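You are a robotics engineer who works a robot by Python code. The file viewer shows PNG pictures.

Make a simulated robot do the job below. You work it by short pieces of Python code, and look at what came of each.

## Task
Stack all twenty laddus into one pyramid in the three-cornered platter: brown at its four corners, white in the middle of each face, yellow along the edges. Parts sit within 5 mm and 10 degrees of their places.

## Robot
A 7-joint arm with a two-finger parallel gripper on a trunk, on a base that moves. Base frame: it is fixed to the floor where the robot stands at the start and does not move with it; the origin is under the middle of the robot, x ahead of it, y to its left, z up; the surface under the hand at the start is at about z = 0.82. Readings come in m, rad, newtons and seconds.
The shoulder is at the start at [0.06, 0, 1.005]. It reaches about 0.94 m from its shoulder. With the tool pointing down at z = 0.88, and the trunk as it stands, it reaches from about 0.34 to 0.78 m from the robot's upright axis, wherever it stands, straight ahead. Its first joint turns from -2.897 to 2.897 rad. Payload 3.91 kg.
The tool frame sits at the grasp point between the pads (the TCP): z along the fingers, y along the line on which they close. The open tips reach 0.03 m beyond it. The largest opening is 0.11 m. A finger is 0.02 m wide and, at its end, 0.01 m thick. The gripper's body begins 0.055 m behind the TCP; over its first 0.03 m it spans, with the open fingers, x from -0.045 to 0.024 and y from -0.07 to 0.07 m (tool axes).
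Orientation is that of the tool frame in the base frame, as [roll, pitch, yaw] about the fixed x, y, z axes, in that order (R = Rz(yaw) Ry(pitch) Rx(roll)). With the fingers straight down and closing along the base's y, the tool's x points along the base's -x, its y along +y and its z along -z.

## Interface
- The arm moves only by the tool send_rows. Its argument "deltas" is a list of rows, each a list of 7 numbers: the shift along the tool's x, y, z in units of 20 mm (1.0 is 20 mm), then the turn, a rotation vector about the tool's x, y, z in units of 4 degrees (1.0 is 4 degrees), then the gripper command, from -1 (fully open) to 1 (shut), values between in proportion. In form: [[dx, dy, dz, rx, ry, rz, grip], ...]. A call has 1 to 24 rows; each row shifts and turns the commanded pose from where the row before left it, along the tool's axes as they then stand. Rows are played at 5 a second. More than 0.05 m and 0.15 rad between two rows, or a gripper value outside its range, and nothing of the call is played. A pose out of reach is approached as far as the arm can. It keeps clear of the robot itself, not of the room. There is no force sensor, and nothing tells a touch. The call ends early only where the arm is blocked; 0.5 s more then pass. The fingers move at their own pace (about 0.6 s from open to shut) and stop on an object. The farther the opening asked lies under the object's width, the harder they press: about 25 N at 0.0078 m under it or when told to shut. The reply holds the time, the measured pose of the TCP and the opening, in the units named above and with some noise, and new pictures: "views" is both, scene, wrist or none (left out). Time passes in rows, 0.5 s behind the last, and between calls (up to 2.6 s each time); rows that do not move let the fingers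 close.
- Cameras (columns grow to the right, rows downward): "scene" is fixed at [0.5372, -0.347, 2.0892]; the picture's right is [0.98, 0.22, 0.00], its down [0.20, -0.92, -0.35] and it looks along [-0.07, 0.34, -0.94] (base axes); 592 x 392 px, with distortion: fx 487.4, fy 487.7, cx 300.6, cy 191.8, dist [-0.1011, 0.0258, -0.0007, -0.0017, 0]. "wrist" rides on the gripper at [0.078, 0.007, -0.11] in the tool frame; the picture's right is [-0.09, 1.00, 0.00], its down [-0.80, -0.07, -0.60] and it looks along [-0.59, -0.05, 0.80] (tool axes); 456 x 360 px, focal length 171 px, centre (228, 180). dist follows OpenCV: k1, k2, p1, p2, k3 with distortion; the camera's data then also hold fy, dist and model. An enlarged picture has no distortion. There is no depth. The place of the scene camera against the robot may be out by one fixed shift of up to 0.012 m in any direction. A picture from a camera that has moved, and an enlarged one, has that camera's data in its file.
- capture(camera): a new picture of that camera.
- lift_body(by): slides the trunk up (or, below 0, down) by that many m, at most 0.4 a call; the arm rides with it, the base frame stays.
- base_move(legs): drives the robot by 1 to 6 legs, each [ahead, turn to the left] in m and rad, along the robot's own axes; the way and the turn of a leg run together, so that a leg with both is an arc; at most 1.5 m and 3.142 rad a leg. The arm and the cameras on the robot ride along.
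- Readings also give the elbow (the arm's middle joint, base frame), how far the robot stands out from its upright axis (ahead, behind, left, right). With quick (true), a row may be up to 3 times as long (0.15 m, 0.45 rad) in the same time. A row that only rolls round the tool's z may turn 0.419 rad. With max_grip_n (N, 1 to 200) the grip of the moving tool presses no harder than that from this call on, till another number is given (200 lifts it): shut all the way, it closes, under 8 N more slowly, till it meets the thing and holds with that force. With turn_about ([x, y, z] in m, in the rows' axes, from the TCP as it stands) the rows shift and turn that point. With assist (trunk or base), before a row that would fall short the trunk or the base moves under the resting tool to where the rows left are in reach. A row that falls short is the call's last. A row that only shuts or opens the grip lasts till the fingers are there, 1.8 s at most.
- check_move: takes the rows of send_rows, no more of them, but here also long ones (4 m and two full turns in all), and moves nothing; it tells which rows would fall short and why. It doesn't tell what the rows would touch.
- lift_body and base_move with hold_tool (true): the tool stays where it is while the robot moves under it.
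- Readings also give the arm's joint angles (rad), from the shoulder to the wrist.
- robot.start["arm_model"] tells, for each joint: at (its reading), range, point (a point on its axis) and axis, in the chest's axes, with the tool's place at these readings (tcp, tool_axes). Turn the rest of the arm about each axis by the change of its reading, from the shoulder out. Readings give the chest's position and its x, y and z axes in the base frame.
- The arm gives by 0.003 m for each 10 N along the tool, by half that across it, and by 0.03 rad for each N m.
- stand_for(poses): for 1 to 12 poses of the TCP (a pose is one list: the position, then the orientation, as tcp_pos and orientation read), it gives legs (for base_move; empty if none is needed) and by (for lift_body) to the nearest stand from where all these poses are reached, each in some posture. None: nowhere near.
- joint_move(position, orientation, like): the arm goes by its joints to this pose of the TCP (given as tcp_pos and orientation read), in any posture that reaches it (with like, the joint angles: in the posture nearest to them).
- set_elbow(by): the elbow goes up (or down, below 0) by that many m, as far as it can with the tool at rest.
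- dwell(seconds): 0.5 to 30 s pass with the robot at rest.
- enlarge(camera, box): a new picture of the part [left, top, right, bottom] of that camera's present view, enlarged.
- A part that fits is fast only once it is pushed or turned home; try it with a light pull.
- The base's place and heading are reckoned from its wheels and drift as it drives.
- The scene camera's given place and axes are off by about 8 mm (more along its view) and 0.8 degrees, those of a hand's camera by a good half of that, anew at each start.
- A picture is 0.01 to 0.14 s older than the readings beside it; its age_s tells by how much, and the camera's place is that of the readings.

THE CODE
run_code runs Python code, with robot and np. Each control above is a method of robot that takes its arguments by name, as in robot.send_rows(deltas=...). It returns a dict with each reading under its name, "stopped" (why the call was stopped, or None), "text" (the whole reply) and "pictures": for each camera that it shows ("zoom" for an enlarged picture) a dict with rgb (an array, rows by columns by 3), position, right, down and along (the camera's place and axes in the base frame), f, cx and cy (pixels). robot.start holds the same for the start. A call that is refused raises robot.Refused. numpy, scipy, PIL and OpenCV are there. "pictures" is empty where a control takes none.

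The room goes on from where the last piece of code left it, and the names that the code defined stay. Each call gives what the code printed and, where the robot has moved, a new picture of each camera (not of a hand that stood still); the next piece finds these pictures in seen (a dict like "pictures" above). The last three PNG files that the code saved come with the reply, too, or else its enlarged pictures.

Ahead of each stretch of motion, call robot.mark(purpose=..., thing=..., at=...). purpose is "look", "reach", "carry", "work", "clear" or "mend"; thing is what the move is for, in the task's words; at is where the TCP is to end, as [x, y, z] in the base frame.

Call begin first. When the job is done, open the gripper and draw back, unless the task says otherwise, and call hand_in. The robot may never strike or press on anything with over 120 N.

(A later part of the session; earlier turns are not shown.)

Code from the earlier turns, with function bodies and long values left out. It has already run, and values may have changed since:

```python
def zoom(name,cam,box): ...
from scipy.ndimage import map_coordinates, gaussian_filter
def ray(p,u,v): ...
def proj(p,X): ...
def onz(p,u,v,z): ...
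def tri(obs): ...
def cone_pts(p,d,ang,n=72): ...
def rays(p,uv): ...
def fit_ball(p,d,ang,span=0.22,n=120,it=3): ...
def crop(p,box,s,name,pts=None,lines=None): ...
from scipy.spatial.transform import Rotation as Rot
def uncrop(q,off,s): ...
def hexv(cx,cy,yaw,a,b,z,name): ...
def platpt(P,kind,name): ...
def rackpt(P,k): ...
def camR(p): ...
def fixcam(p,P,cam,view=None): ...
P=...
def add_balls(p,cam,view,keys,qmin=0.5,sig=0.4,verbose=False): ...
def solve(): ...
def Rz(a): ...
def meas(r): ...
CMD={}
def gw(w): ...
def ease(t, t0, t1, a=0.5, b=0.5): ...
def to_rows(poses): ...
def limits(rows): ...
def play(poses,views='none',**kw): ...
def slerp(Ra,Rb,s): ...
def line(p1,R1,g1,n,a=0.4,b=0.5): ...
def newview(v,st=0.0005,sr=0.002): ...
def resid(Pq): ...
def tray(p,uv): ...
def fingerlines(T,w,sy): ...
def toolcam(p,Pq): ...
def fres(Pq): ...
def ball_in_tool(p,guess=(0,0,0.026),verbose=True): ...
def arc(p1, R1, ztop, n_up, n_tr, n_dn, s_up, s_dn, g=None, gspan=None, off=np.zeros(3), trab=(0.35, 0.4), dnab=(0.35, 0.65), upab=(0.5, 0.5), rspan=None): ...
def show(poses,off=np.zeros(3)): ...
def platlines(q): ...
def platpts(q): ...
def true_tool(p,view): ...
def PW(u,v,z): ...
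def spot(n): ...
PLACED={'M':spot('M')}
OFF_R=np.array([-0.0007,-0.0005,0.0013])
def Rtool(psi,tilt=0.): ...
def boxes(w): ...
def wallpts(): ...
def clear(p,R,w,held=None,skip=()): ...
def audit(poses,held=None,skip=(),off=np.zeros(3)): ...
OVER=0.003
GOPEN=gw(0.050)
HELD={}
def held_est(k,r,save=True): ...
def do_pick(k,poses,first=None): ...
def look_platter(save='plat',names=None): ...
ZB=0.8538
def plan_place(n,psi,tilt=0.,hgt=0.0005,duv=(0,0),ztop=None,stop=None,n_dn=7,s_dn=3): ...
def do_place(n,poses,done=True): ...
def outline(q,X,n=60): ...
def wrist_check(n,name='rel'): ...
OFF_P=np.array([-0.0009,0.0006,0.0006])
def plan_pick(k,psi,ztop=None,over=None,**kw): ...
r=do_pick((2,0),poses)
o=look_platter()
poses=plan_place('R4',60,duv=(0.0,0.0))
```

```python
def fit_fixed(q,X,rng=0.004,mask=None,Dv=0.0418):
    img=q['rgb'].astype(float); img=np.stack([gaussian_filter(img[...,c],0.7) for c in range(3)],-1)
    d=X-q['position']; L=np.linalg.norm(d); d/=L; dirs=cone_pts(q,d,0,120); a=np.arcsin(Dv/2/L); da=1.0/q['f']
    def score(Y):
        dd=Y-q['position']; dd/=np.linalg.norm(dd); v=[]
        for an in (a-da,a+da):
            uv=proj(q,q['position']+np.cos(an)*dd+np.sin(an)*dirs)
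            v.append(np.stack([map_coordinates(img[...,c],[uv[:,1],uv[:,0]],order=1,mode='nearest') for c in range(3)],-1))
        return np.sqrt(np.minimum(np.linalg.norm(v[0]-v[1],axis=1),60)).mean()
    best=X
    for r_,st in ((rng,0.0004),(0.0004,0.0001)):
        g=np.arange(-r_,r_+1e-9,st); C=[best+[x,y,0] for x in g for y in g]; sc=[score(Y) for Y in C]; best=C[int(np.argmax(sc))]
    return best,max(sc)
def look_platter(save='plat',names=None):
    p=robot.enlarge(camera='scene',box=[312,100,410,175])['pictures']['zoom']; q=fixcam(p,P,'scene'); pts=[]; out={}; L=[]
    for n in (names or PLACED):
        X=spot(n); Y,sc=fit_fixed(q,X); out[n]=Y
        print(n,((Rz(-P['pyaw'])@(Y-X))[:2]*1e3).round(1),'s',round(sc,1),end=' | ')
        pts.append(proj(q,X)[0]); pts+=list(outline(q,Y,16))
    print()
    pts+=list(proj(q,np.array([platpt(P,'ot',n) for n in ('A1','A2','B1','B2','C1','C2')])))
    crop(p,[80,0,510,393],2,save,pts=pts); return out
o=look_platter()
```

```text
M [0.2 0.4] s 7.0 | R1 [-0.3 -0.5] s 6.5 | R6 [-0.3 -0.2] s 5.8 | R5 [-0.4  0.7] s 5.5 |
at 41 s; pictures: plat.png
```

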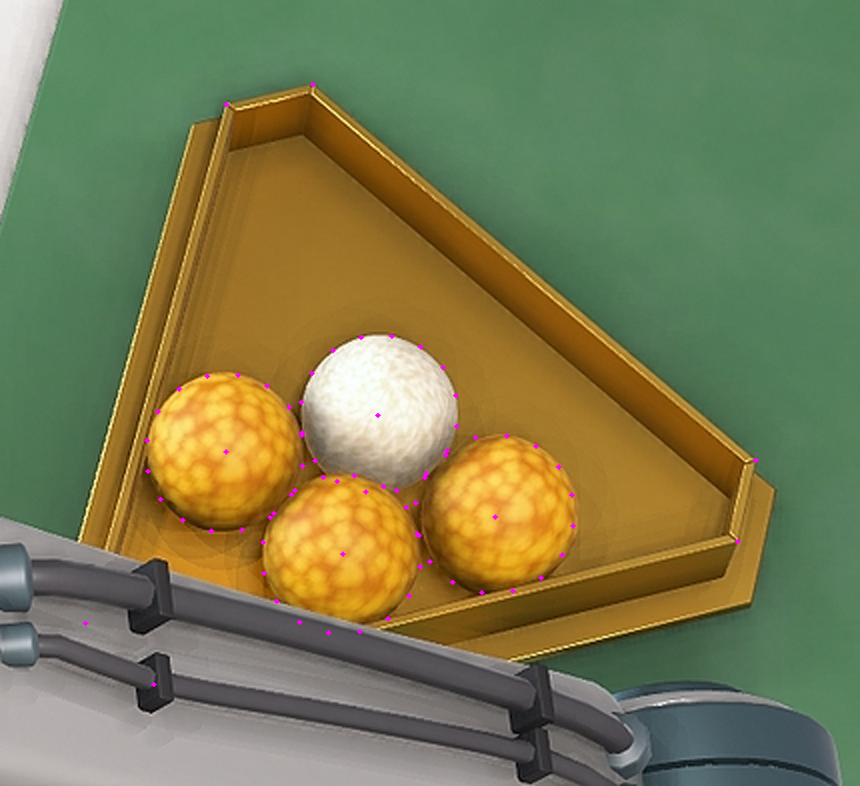

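```python
PLACED['R5']=spot('R5')+[0.0006,0.001,0]
poses=plan_place('R4',60,duv=(-0.0001,0.0002))
r=do_place('R4',poses)
```

```text
t 44.0 n 17 tcp [0.5938 0.3082 0.8812] err mm [-0.6  0.   0.6] rot mrad [ 4.2 -0.7  1.6] w 0.0499 stopped None
at 44 s; pictures: scene, wrist, rel.png
```

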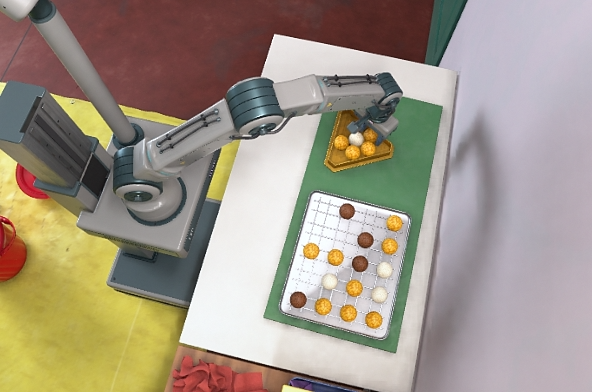

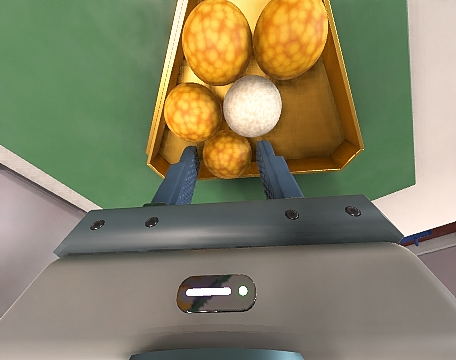

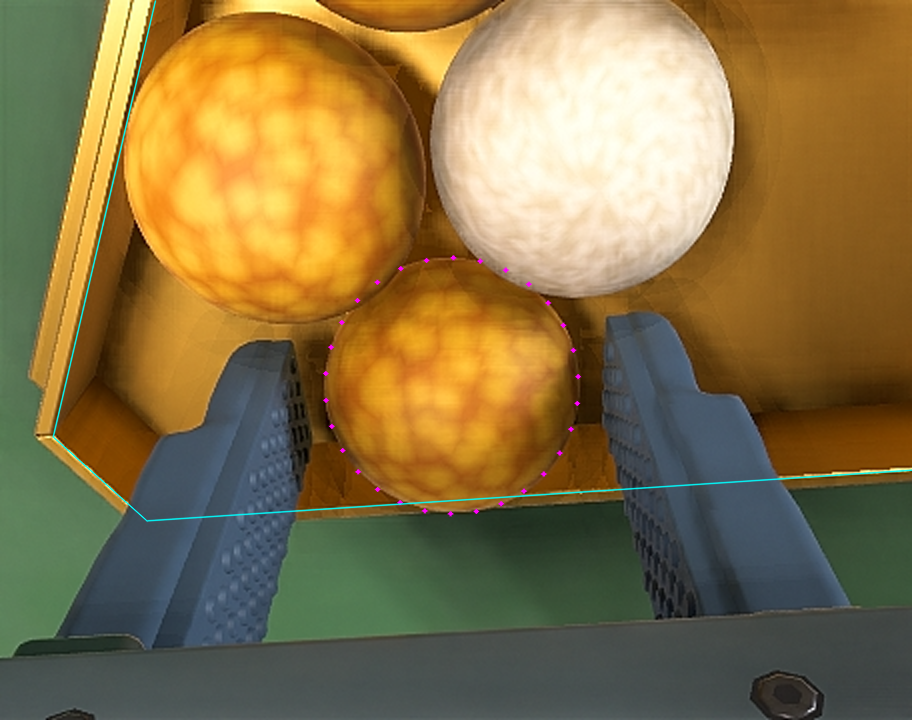

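```python
def plan_place(n,psi,tilt=0.,hgt=0.0005,duv=(0,0),ztop=None,stop=None,n_dn=7,s_dn=3):
    H=HELD['H']; X=spot(n)+Rz(P['pyaw'])@np.array([duv[0],duv[1],0])+[0,0,hgt]-OFF_P; R1=Rtool(psi,tilt)
    if stop: X=X+[0,0,stop]
    p0=CMD['p']+CMD['R']@H; dist=np.linalg.norm((X-p0)[:2]); ang=np.linalg.norm(Rot.from_matrix(R1@CMD['R'].T).as_rotvec())
    ztop=ztop or max(ZB+0.062,max(Y[2] for Y in PLACED.values())+0.056,X[2]+0.03)
    n_up=4 if ztop-p0[2]<0.085 else (6 if ztop-p0[2]<0.13 else 7)
    n_tr=max(7,int(np.ceil(dist/0.046/0.625)),int(np.ceil(ang/0.14/0.7)))
    while True:
        poses=arc(X,R1,ztop,n_up,n_tr,n_dn,2,s_dn,off=H,dnab=(0.3,0.7))
        if limits(to_rows(poses))[0]<0.049: break
        n_tr+=1
    if not stop: poses+=[poses[-1],(poses[-1][0],R1,GOPEN)]
    return poses
poses=plan_pick((0,2),0); audit(poses[:-1])
r=do_pick((0,2),poses); o=look_platter(); PLACED.update(o)
poses=plan_place('R3',-60,tilt=-20,hgt=0.001); audit(poses,HELD['H'],off=OFF_P); print(robot.check_move(deltas=to_rows(poses))['text'])
```

```text
fing-ball  3.0  5.0   20   35   34   34   34   44   34   36   42   34   34   33   16  4.7  3.4  3.4  3.4
 fing-wall   11   14   34   52   53   53   53   53   67   94   99   99   99   99   99   99   99   99   99
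fing-floor   19   31   55   72   76   76   76   76   76   76   76   76   76   70   49   29   18   17   17
rows 19 limits [0.046 0.115]
t 49.1 n 20 tcp [ 0.5023 -0.0497  0.8813] err mm [-2.6  1.   1.6] rot mrad [-0.7 -5.   5.6] w 0.0411 stopped None
held: prior [-0.3 -0.2 27.1] seen [-1.  -0.1 27.2] est [-0.9  0.  27. ]
M [0.2 0.4] s 7.0 | R1 [-0.3 -0.4] s 6.6 | R6 [-0.3 -0.3] s 6.3 | R5 [-0.3  0.7] s 5.9 | R4 [-0.2  0.5] s 6.4 | 
 fing-ball   37   38   47   58   59   59   51   52   54   49   43   30   30   31   22   11  6.7  6.5  6.5  6.5  6.5  6.9
 fing-wall   99   99   99   99   99   99   99   87   68   55   50   51   55   53   42   31   17  7.6  3.8  3.2  3.2  4.7
fing-floor   19   31   57   76   79   78   77   76   75   74   73   72   71   67   53   36   22   13  9.1  8.5  8.5  6.9
 held-ball   21   23   32   44   48   55   40   38   46   42   22   21   21   23   19  8.9  2.5  0.4  0.1  0.1  0.1  0.1
 held-wall   99   99   99   99   99   99   99   89   58   42   40   46   55   44   28   13  3.9  0.8  0.5  0.5  0.5  0.5
rows 22 limits [0.043 0.112]
every row is in reach
at 49 s; pictures: scene, wrist, held.png, plat.png
```

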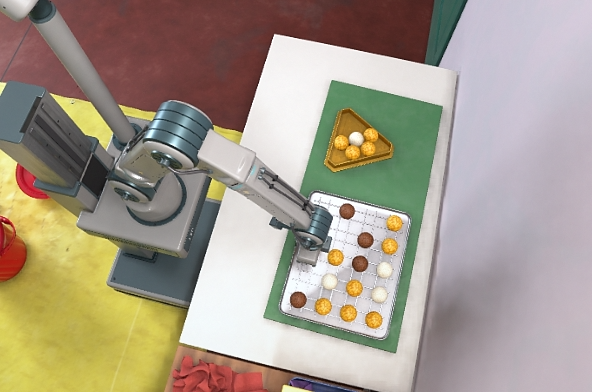

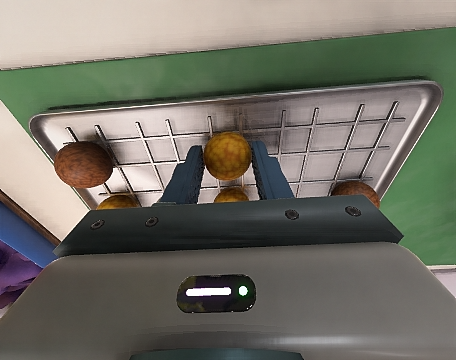

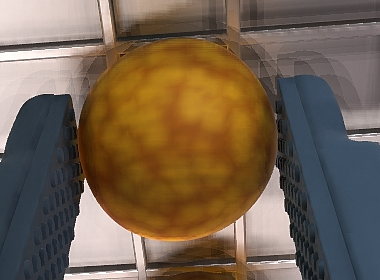

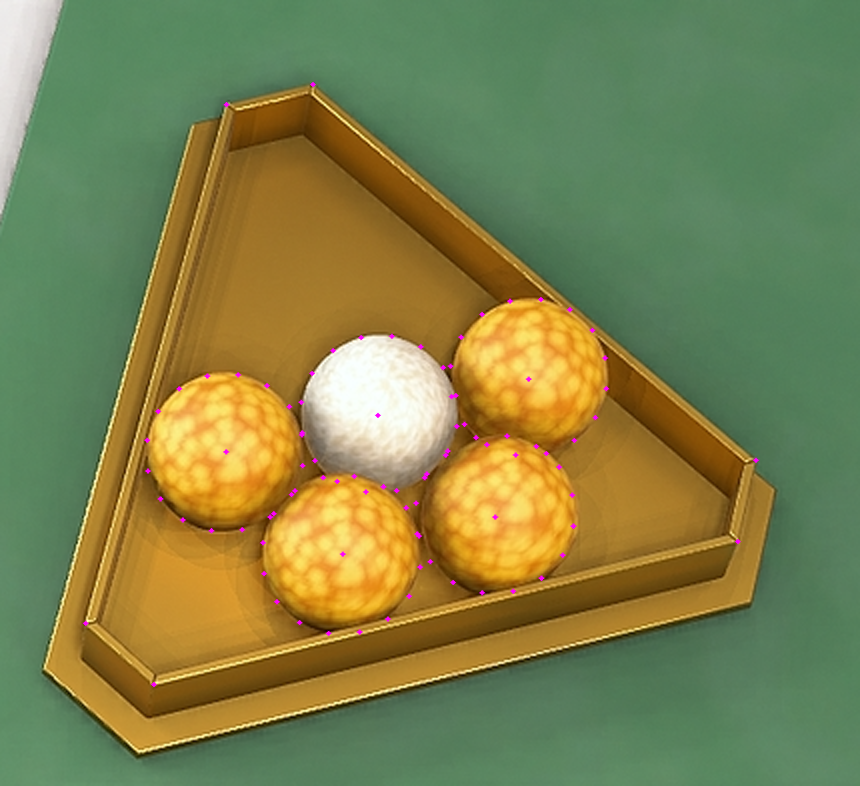

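```python
poses=plan_place('R3',-60,tilt=-20,hgt=0.001,duv=(-0.0002,0.0001))
r=do_place('R3',poses)
```

```text
t 53.7 n 22 tcp [0.5483 0.3272 0.881 ] err mm [-1.1  0.5  1.4] rot mrad [-0.2 -1.8  2.8] w 0.0502 stopped None
at 54 s; pictures: scene, wrist, rel.png
```

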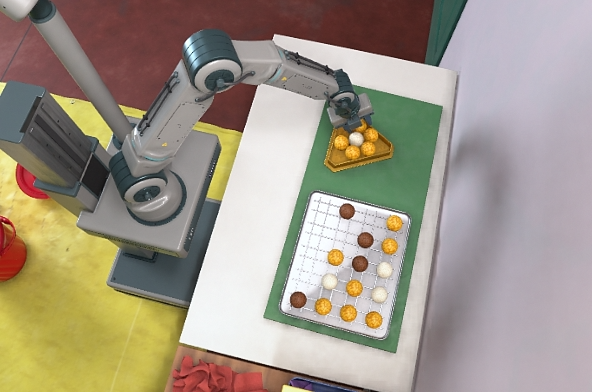

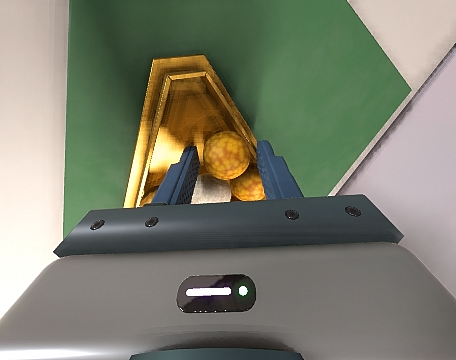

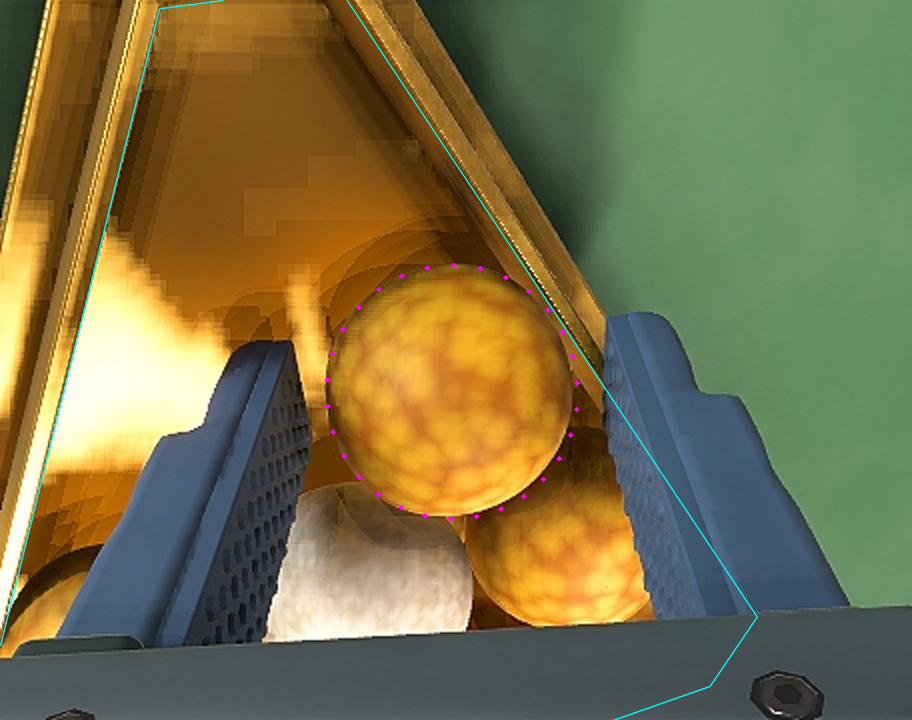

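```python
poses=plan_pick((1,2),0); audit(poses[:-1],off=OFF_P); print(robot.check_move(deltas=to_rows(poses))['text'])
r=do_pick((1,2),poses); o=look_platter(); PLACED.update(o)
poses=plan_place('R2',0,tilt=33,hgt=0.003); audit(poses,HELD['H'],off=OFF_P); print(robot.check_move(deltas=to_rows(poses))['text'])
```

```text
fing-ball  3.7  5.9   20   34   29   28   37   47   41   36   40   40   36   37   36   18  4.5  2.8  2.8  2.8
 fing-wall  6.6   17   30   46   51   52   49   51   69   89   99   99   99   99   99   99   99   99   99   99
fing-floor  8.8   21   47   66   70   70   71   72   73   74   75   76   77   78   74   51   30   19   17   17
rows 20 limits [0.043 0.112]
every row is in reach
t 59.0 n 21 tcp [ 0.5666 -0.0533  0.8807] err mm [-2.4 -0.7  1. ] rot mrad [ 1.5 -2.   1.6] w 0.0409 stopped None
held: prior [-0.2  0.6 26.8] seen [-0.2 -0.  27.3] est [ 0.  0. 27.]
M [ 0.2 -0.2] s 7.0 | R1 [-0.3 -0.4] s 6.6 | R6 [-0.3 -0.3] s 6.2 | R5 [-0.3  0.7] s 5.9 | R4 [-0.   0.4] s 6.0 | R3 [-0.3 -0.3] s 6.6 | 
 fing-ball   11   15   30   48   61   38   34   42   53   30   26   28   28   17  7.7  5.5  5.5  2.6  2.2  2.2  1.8
 fing-wall   99   99   99   99   99   99   99   76   51   47   50   46   41   28   14   12   11   11   11   11  8.0
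fing-floor   19   31   57   76   78   76   75   73   71   69   67   66   62   48   31   18  8.9  5.2  4.6  4.6  2.1
 held-ball   22   24   33   46   53   39   24   25   45   36   25   21   23   20  9.5  3.0  0.7  0.2  0.2  0.2  0.2
 held-wall   99   99   99   99   99   99   99   86   55   40   40   45   41   28   14  4.7  1.2  0.6  0.5  0.5  0.5
rows 21 limits [0.047 0.063]
every row is in reach
at 59 s; pictures: scene, wrist, held.png, plat.png
```

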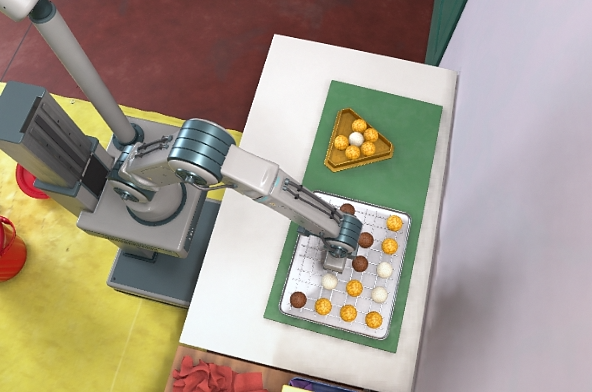

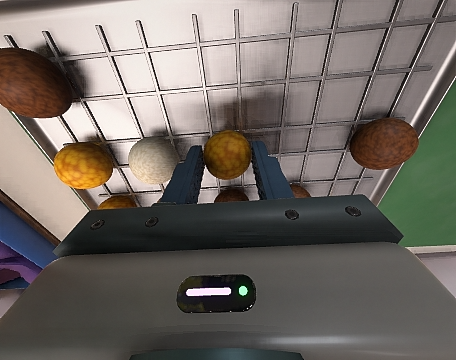

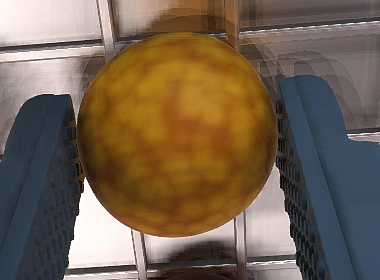

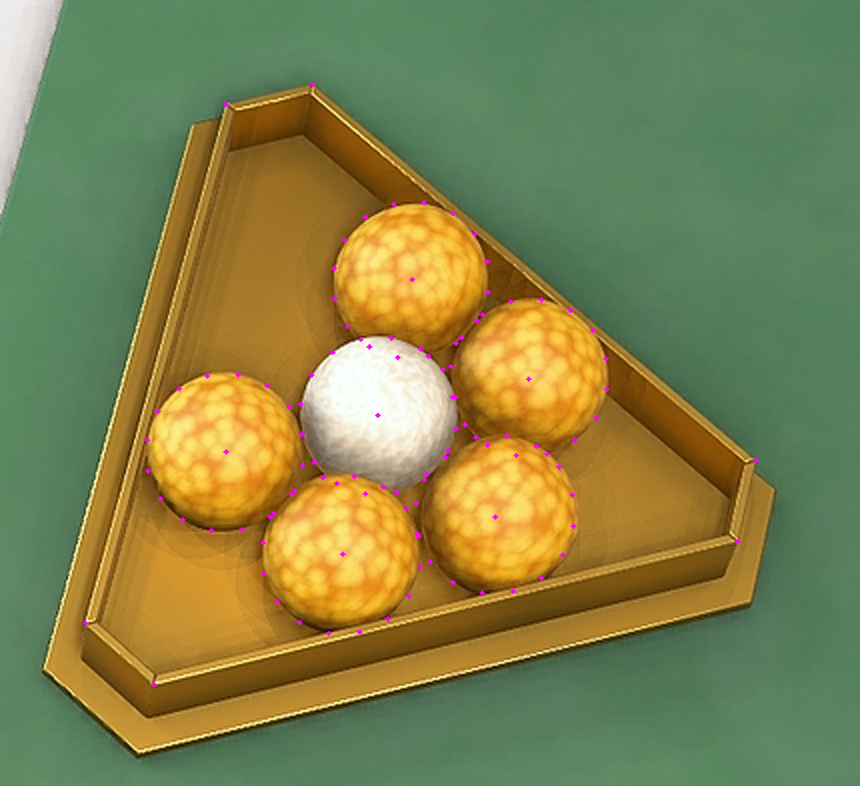

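```python
poses=plan_place('R2',0,tilt=32.5,hgt=0.004,duv=(0,-0.0002)); audit(poses,HELD['H'],off=OFF_P)
r=do_place('R2',poses)
```

```text
fing-ball   11   15   30   48   61   38   34   42   53   31   26   28   28   17  8.0  5.5  5.5  3.0  2.5  2.5  2.3
 fing-wall   99   99   99   99   99   99   99   76   51   47   50   46   42   28   15   12   11   11   11   11  8.8
fing-floor   19   31   57   76   78   76   75   73   71   69   68   66   62   49   32   19   10  6.4  5.8  5.8  3.4
 held-ball   22   24   33   46   53   39   24   25   45   36   25   21   22   20  9.9  3.4  1.0  0.4  0.4  0.4  0.4
 held-wall   99   99   99   99   99   99   99   86   55   40   40   45   41   29   15  5.1  1.4  0.7  0.6  0.6  0.6
rows 21 limits [0.047 0.062]
t 63.5 n 21 tcp [0.5202 0.3255 0.88  ] err mm [-0.9  1.2  0.1] rot mrad [ 3.6 -0.1 -3.4] w 0.0497 stopped None
at 64 s; pictures: scene, wrist, rel.png
```

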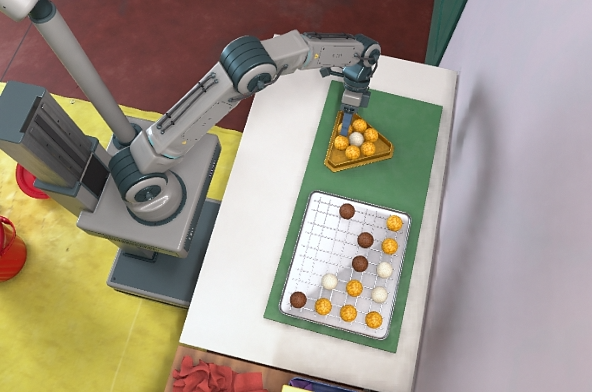

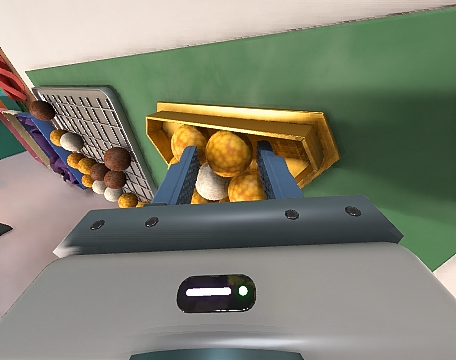

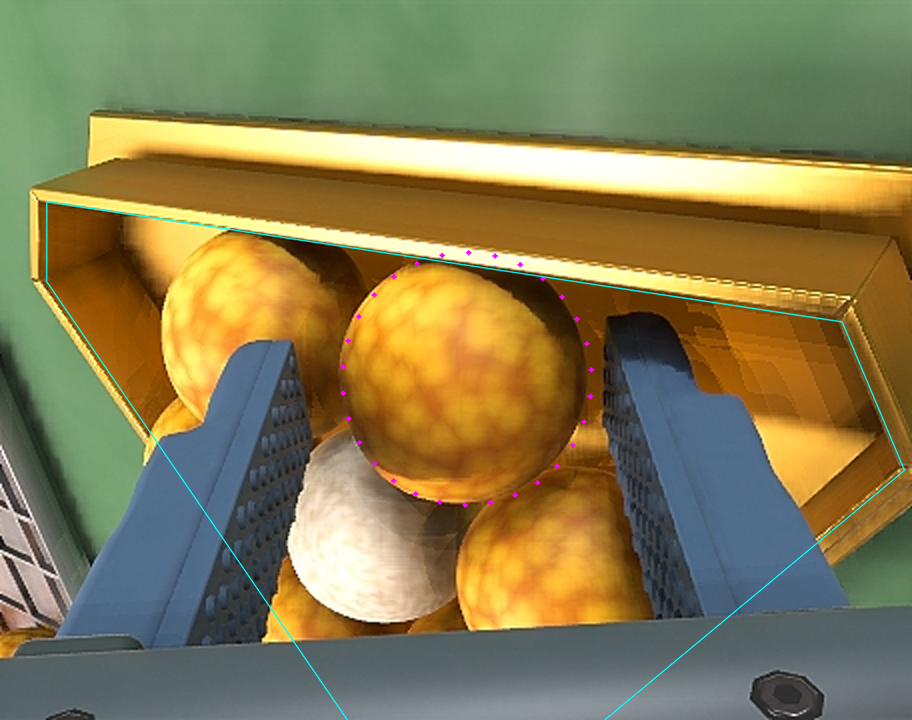

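```python
poses=plan_pick((2,1),0,over=0.0025); show(poses); audit(poses[:-1],off=OFF_P); print(robot.check_move(deltas=to_rows(poses))['text'])
```

```text
20 [0.043 0.062]
[[521 522 522 526 534 546 560 574 588 601 615 625 632 635 635 635 635 635
  635 635]
 [328 339 339 328 305 270 229 189 148 107  69  38  19  11   9   9   9   9
    9   9]
 [886 914 942 948 948 948 948 948 948 948 948 948 948 942 917 894 882 880
  880 880]]
 fing-ball  1.8  6.0   21   35   32   31   33   33   51   51   50   45   45   41   20  5.1  2.8  2.8  2.8
 fing-wall  8.8   11   26   46   52   58   55   53   58   83   99   99   99   99   99   99   99   99   99
fing-floor  5.4   19   46   67   72   72   74   75   76   78   80   82   83   79   55   32   20   18   18
rows 19 limits [0.043 0.062]
every row is in reach
at 64 s; pictures: scene, wrist
```

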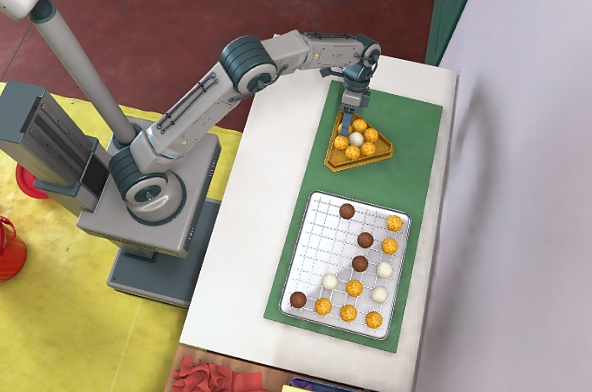

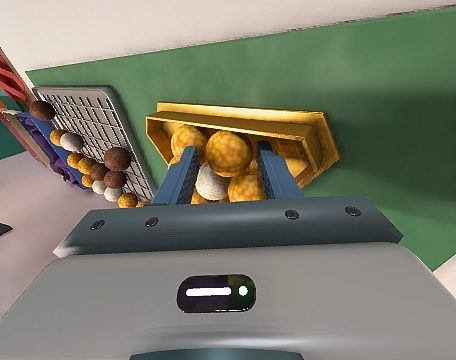

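```python
r=do_pick((2,1),poses); o=look_platter(); PLACED.update(o)
def corner_h(): return P['pzt']+0.0015+(0.03-HELD['H'][2])-ZB
print(corner_h())
poses=plan_place('B',0,hgt=corner_h(),duv=(0.0002,0)); audit(poses,HELD['H'],off=OFF_P); print(robot.check_move(deltas=to_rows(poses))['text'])
```

```text
t 68.5 n 20 tcp [0.6352 0.0093 0.8818] err mm [ 0.2 -0.1  1.6] rot mrad [-2.5  3.1 -0.4] w 0.0404 stopped None
held: prior [ 1.1  0.3 27.6] seen [ 0.8 -0.  27.7] est [ 0.9  0.  27.6]
M [ 0.2 -0.2] s 7.0 | R1 [-0.3 -0.5] s 6.6 | R6 [-0.3 -0.3] s 6.2 | R5 [-0.2  0.7] s 5.9 | R4 [-0.   0.4] s 5.8 | R3 [ 0.  -0.4] s 6.3 | R2 [-0.2  0.6] s 5.9 | 
0.005889819610824687
 fing-ball   12   15   30   50   58   57   59   57   46   44   32   19   11  8.0  7.2  7.2  7.2  7.4
 fing-wall   99   99   99   99   99   99   85   63   58   56   43   27   14  5.6  2.0  1.5  1.5  1.5
fing-floor   20   32   58   77   81   81   81   81   81   78   66   50   37   28   25   24   24   24
 held-ball   23   24   34   46   45   45   57   59   36   29   21   11  4.3  1.7  1.0  0.9  0.9  0.9
 held-wall   99   99   99   99   99   99   90   60   42   37   28   15  5.9  1.8  0.9  0.8  0.8  0.8
rows 18 limits [0.044 0.   ]
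every row is in reach
at 69 s; pictures: scene, wrist, held.png, plat.png
```

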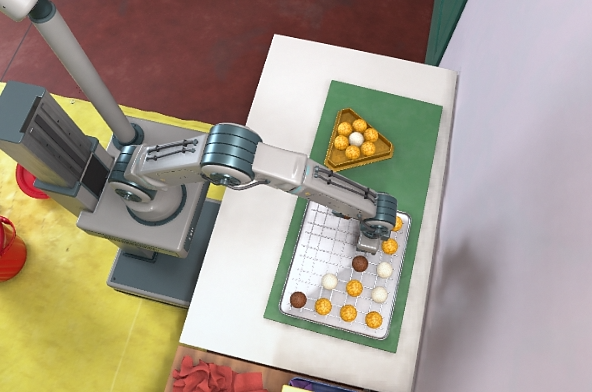

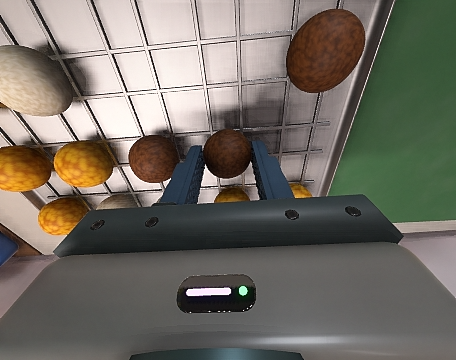

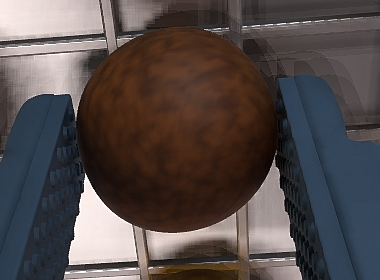

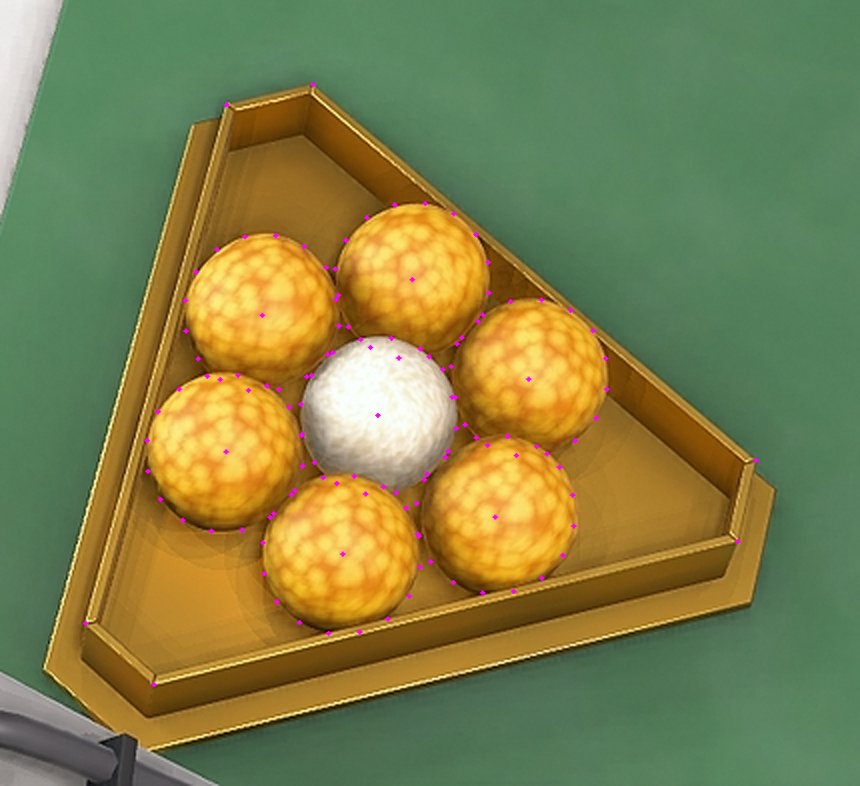

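```python
r=do_place('B',poses)
```

```text
t 72.6 n 18 tcp [0.6297 0.2861 0.8869] err mm [-2.   0.8  0.2] rot mrad [ 3.7  2.9 -1.4] w 0.05 stopped None
at 73 s; pictures: scene, wrist, rel.png
```

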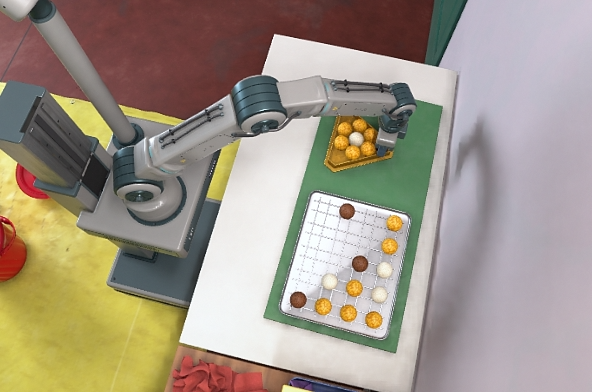

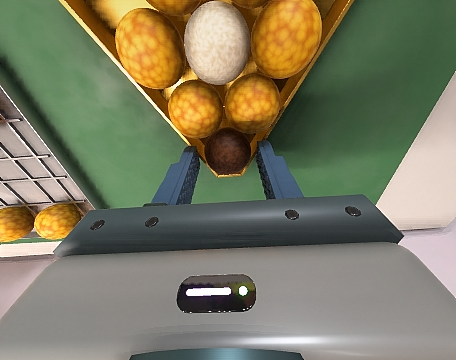

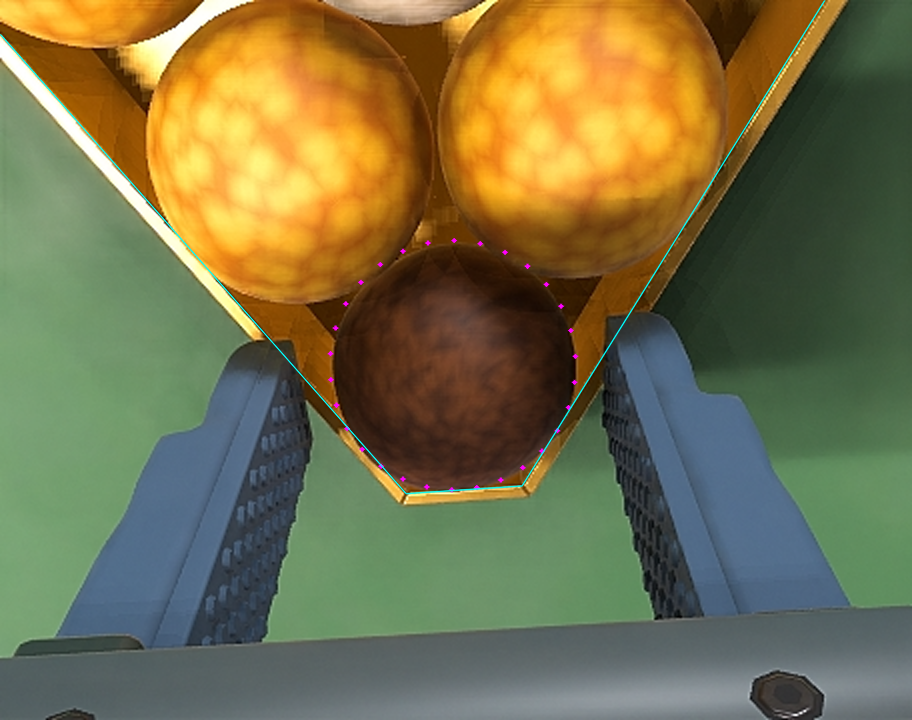

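```python
poses=plan_pick((2,2),-60,over=0.003); audit(poses[:-1],off=OFF_P); print(robot.check_move(deltas=to_rows(poses))['text'])
r=do_pick((2,2),poses); o=look_platter(); PLACED.update(o)
print(corner_h())
poses=plan_place('A',-60,hgt=corner_h(),duv=(-0.0001,0.0002)); audit(poses,HELD['H'],off=OFF_P); print(robot.check_move(deltas=to_rows(poses))['text'])
```

```text
fing-ball  4.5  8.6   24   37   37   41   64   46   45   49   41   39   37   18  5.2  3.6  3.6  3.6
 fing-wall  3.1   14   36   53   56   56   66   96   99   99   99   99   99   99   99   99   99   99
fing-floor   26   37   59   76   79   79   79   79   79   79   79   79   74   51   30   19   17   17
rows 18 limits [0.045 0.125]
every row is in reach
t 77.6 n 19 tcp [ 0.6327 -0.0549  0.88  ] err mm [-0.3 -0.3  0.3] rot mrad [-1.2  0.   0.8] w 0.0411 stopped None
held: prior [ 0.7 -0.6 26.5] seen [-0.6  0.1 26. ] est [-0.6  0.  26.1]
M [ 0.3 -0.3] s 7.1 | R1 [-0.3 -0.5] s 6.6 | R6 [-0.3 -0.3] s 6.3 | R5 [-0.9  0.3] s 6.1 | R4 [0.1 0.3] s 5.9 | R3 [ 0.  -0.4] s 6.3 | R2 [-0.2  0.6] s 5.9 | B [ 0.7 -0.1] s 6.2 | 
0.00741310240281956
 fing-ball   12   14   28   44   53   55   44   37   38   59   40   38   38   38   37   30   18   10  7.0  6.3  6.2  6.2  6.5
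 fing-wall   99   99   99   99   99   99   99   99   93   64   57   57   57   57   54   42   26   14  5.5  2.0  1.5  1.5  1.5
fing-floor   19   31   57   76   79   79   79   79   79   79   79   79   79   79   77   64   49   36   28   25   24   24   24
 held-ball   22   23   33   46   52   59   33   25   30   50   24   21   23   22   24   21   11  4.4  1.6  0.8  0.7  0.7  0.7
 held-wall   99   99   99   99   99   99   99   99   83   52   40   41   50   46   42   29   16  6.6  2.4  1.2  1.1  1.1  1.1
rows 23 limits [0.045 0.   ]
every row is in reach
at 78 s; pictures: scene, wrist, held.png, plat.png
```

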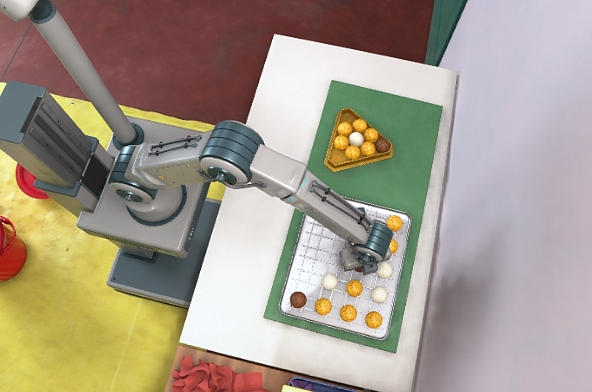

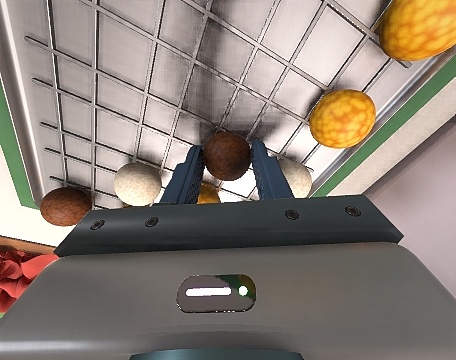

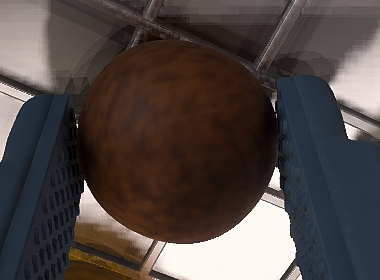

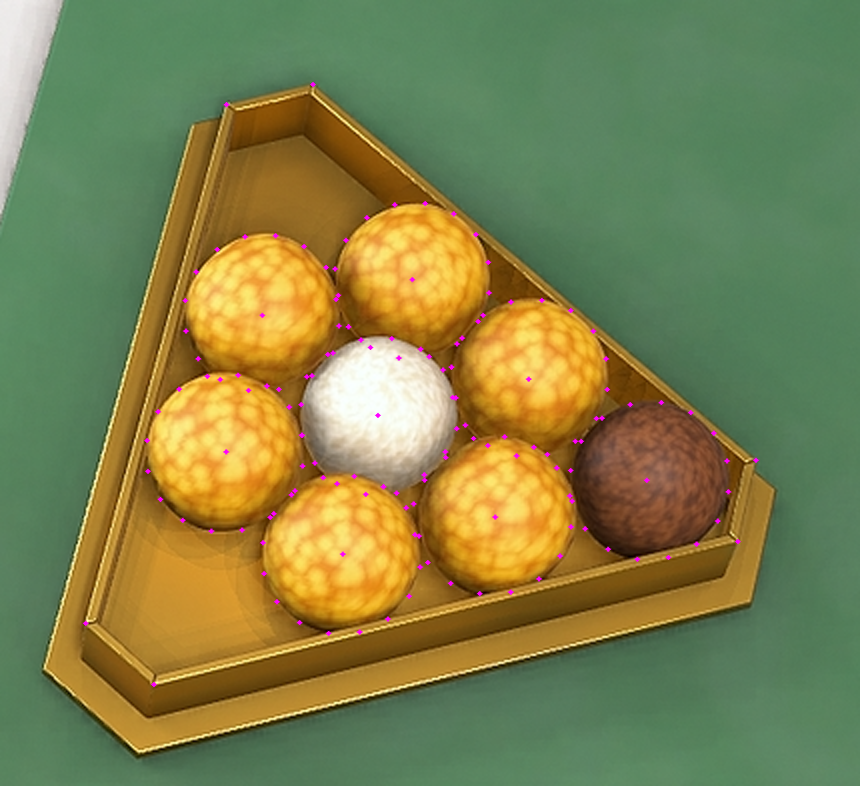

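```python
r=do_place('A',poses)
```

```text
t 82.7 n 23 tcp [0.5215 0.3534 0.8858] err mm [-0.1  0.1 -0.9] rot mrad [-1.2  0.   0.8] w 0.0499 stopped None
at 83 s; pictures: scene, wrist, rel.png
```

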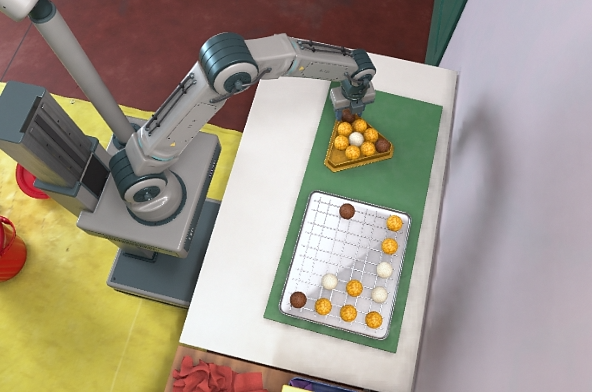

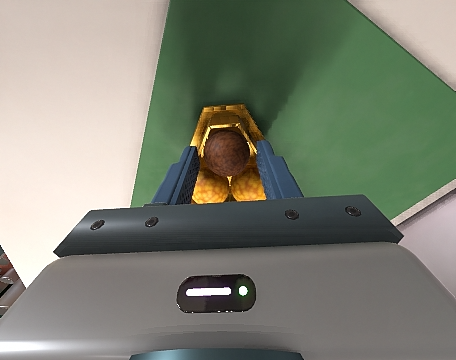

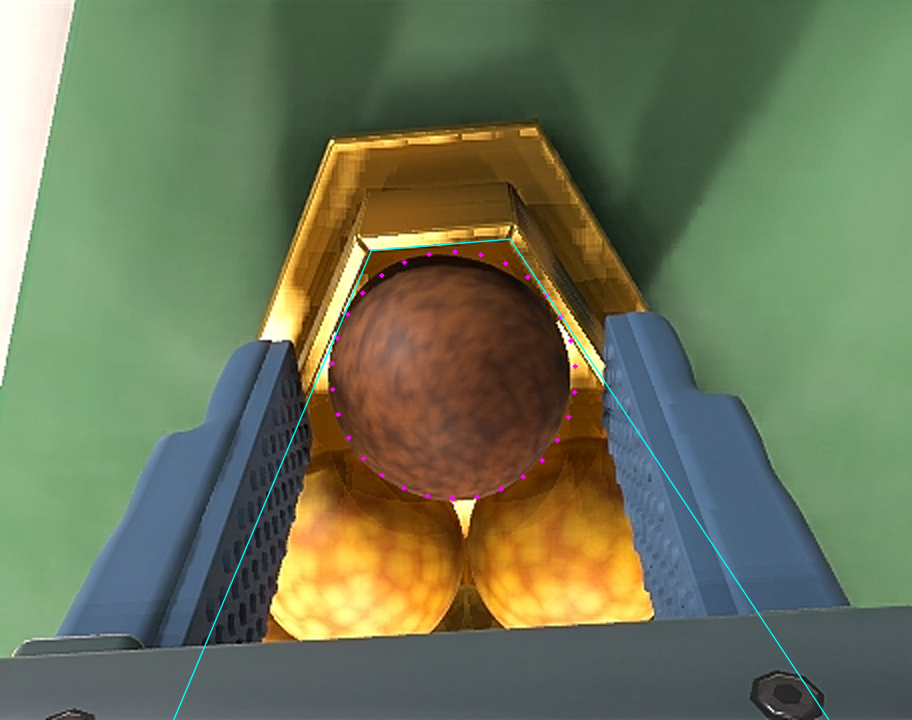

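```python
def trav(dist,ang):
    n=max(7,int(np.ceil(dist/0.0465+4.0)),int(np.ceil(ang/0.14/0.7)))
    slack=2*(n-dist/0.0465)/n     # total share of the two ramps
    s=min(0.8,slack); return n,(0.47*s,0.53*s)
def plan_pick(k,psi,ztop=None,over=None):
    over=OVER if over is None else over
    tgt=rackpt(P,k)+[0,0,0.03-over]-OFF_R; R1=Rtool(psi); p0=CMD['p']
    dist=np.linalg.norm((tgt-p0)[:2]); ang=np.linalg.norm(Rot.from_matrix(R1@CMD['R'].T).as_rotvec())
    ztop=ztop or max(p0[2]+0.052,max(X[2] for X in PLACED.values())+0.08)
    n_tr,ab=trav(dist,ang); drop=ztop-tgt[2]
    n_dn=5 if drop<0.075 else (7 if drop<0.11 else (8 if drop<0.14 else 9))
    while True:
        poses=arc(tgt,R1,ztop,4,n_tr,n_dn,2,n_dn-3,g=GOPEN,trab=ab)
        if limits(to_rows(poses))[0]<0.0495: break
        n_tr+=1
    return poses+[poses[-1],(tgt,R1,1.0)]
def plan_place(n,psi,tilt=0.,hgt=0.0005,duv=(0,0),ztop=None,n_dn=7,s_dn=3,at=None,s_up=2):
    H=HELD['H']; X=(spot(n) if at is None else at)+Rz(P['pyaw'])@np.array([duv[0],duv[1],0])+[0,0,hgt]-OFF_P; R1=Rtool(psi,tilt)
    p0=CMD['p']+CMD['R']@H; dist=np.linalg.norm((X-p0)[:2]); ang=np.linalg.norm(Rot.from_matrix(R1@CMD['R'].T).as_rotvec())
    ztop=ztop or max(ZB+0.062,max(Y[2] for Y in PLACED.values())+0.056,X[2]+0.04)
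    n_up=4 if ztop-p0[2]<0.085 else (5 if ztop-p0[2]<0.11 else (6 if ztop-p0[2]<0.135 else 7))
    upab=(0.5,0.5) if n_up==4 else (0.3,0.7)
    n_tr,ab=trav(dist,ang)
    while True:
        poses=arc(X,R1,ztop,n_up,n_tr,n_dn,s_up,s_dn,off=H,dnab=(0.3,0.7),trab=ab,upab=upab)
        if limits(to_rows(poses))[0]<0.0495: break
        n_tr+=1
    return poses+[poses[-1],(poses[-1][0],R1,GOPEN)]
poses=plan_pick((0,4),0,over=0.0025); show(poses); audit(poses[:-1],off=OFF_P); print(robot.check_move(deltas=to_rows(poses))['text'])
```

```text
23 [0.047 0.093]
[[ 522  522  521  521  520  518  516  515  513  511  509  507  506  504
   502  501  501  501  501  501  501  501  501]
 [ 353  353  351  338  309  267  220  174  127   81   34  -12  -58 -104
  -142 -167 -177 -179 -179 -179 -179 -179 -179]
 [ 891  913  934  939  939  939  939  939  939  939  939  939  939  939
   939  939  933  912  892  882  880  880  880]]
 fing-ball  4.4  8.2   23   36   35   35   35   38   60   51   46   53   65   47   34   34   34   17  4.4  2.8  2.8  2.8
 fing-wall  3.1   13   35   50   53   53   53   53   54   73   99   99   99   99   99   99   99   99   99   99   99   99
fing-floor   26   36   57   73   76   76   76   76   76   76   76   76   76   76   76   76   71   50   30   19   18   18
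rows 22 limits [0.047 0.093]
every row is in reach
at 83 s; pictures: scene, wrist
```

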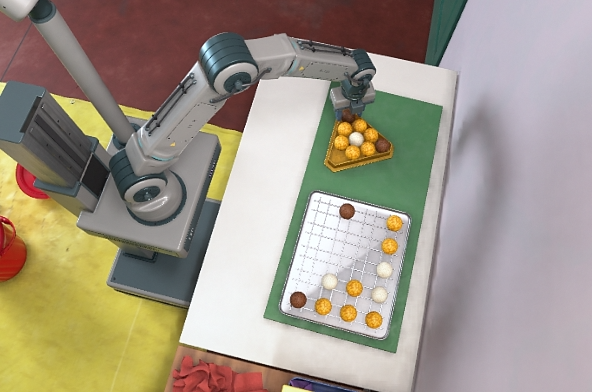

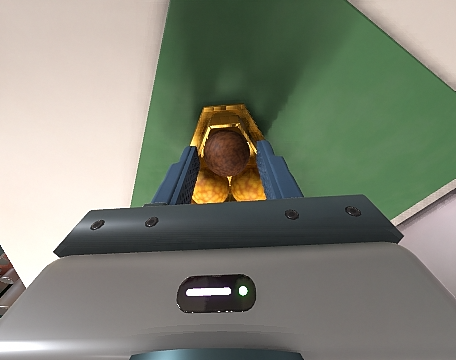

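```python
r=do_pick((0,4),poses); o=look_platter(); PLACED.update(o)
print(corner_h())
poses=plan_place('C',60,hgt=corner_h(),duv=(-0.0001,-0.0003)); audit(poses,HELD['H'],off=OFF_P); print(robot.check_move(deltas=to_rows(poses))['text'])
```

```text
t 88.5 n 23 tcp [ 0.4997 -0.1786  0.8801] err mm [-1.3  0.2 -0.1] rot mrad [-1.7 -4.   3.6] w 0.0407 stopped None
held: prior [ 0.4  0.1 26.8] seen [-1.  -0.1 26. ] est [-1.   0.  26.3]
M [ 0.3 -0.3] s 7.1 | R1 [-0.3 -0.5] s 6.6 | R6 [-0.3 -0.3] s 6.3 | R5 [-0.8  0.2] s 6.1 | R4 [0.1 0.3] s 5.9 | R3 [ 0.2 -0.5] s 6.0 | R2 [0.1 0. ] s 6.1 | B [ 0.7 -0.1] s 6.2 | A [-0.5  0.3] s 5.7 | 
0.007174826817769597
 fing-ball   37   38   47   57   57   54   55   77   60   47   50   63   47   32   19   11  7.6  6.9  6.8  6.8  7.0
 fing-wall   99   99   99   99   99   99   99   99   99   89   63   57   54   42   26   14  5.5  2.0  1.5  1.5  1.5
fing-floor   20   32   57   76   80   80   80   80   80   80   80   80   77   65   49   36   28   25   24   24   24
 held-ball   21   23   33   44   48   46   56   71   49   45   53   53   36   22   11  4.5  1.7  1.0  0.9  0.9  0.9
 held-wall   99   99   99   99   99   99   99   99   99   93   58   41   38   29   16  6.5  2.2  1.0  0.9  0.9  0.9
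rows 21 limits [0.046 0.115]
every row is in reach
at 88 s; pictures: scene, wrist, held.png, plat.png
```

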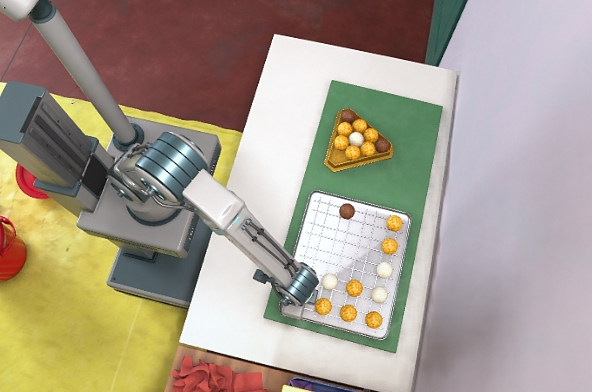

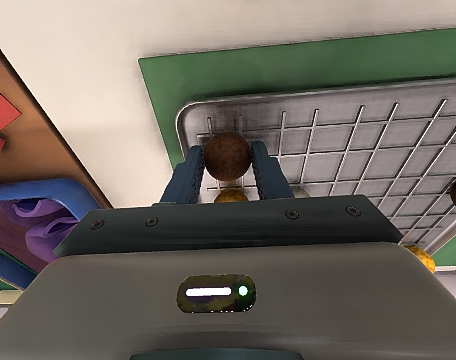

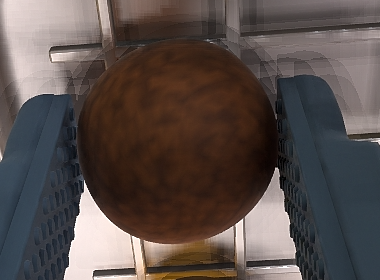

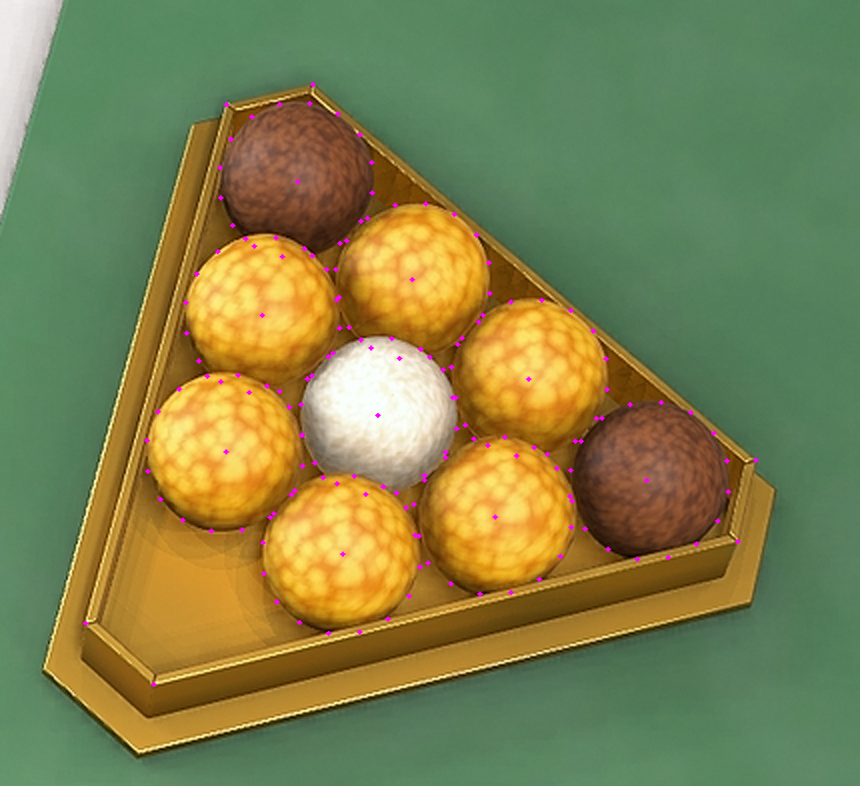

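```python
r=do_place('C',poses)
```

```text
t 93.0 n 21 tcp [0.5152 0.2252 0.889 ] err mm [-2.2  1.6  2.3] rot mrad [ 3.9 -3.1  3.6] w 0.0497 stopped None
at 93 s; pictures: scene, wrist, rel.png
```

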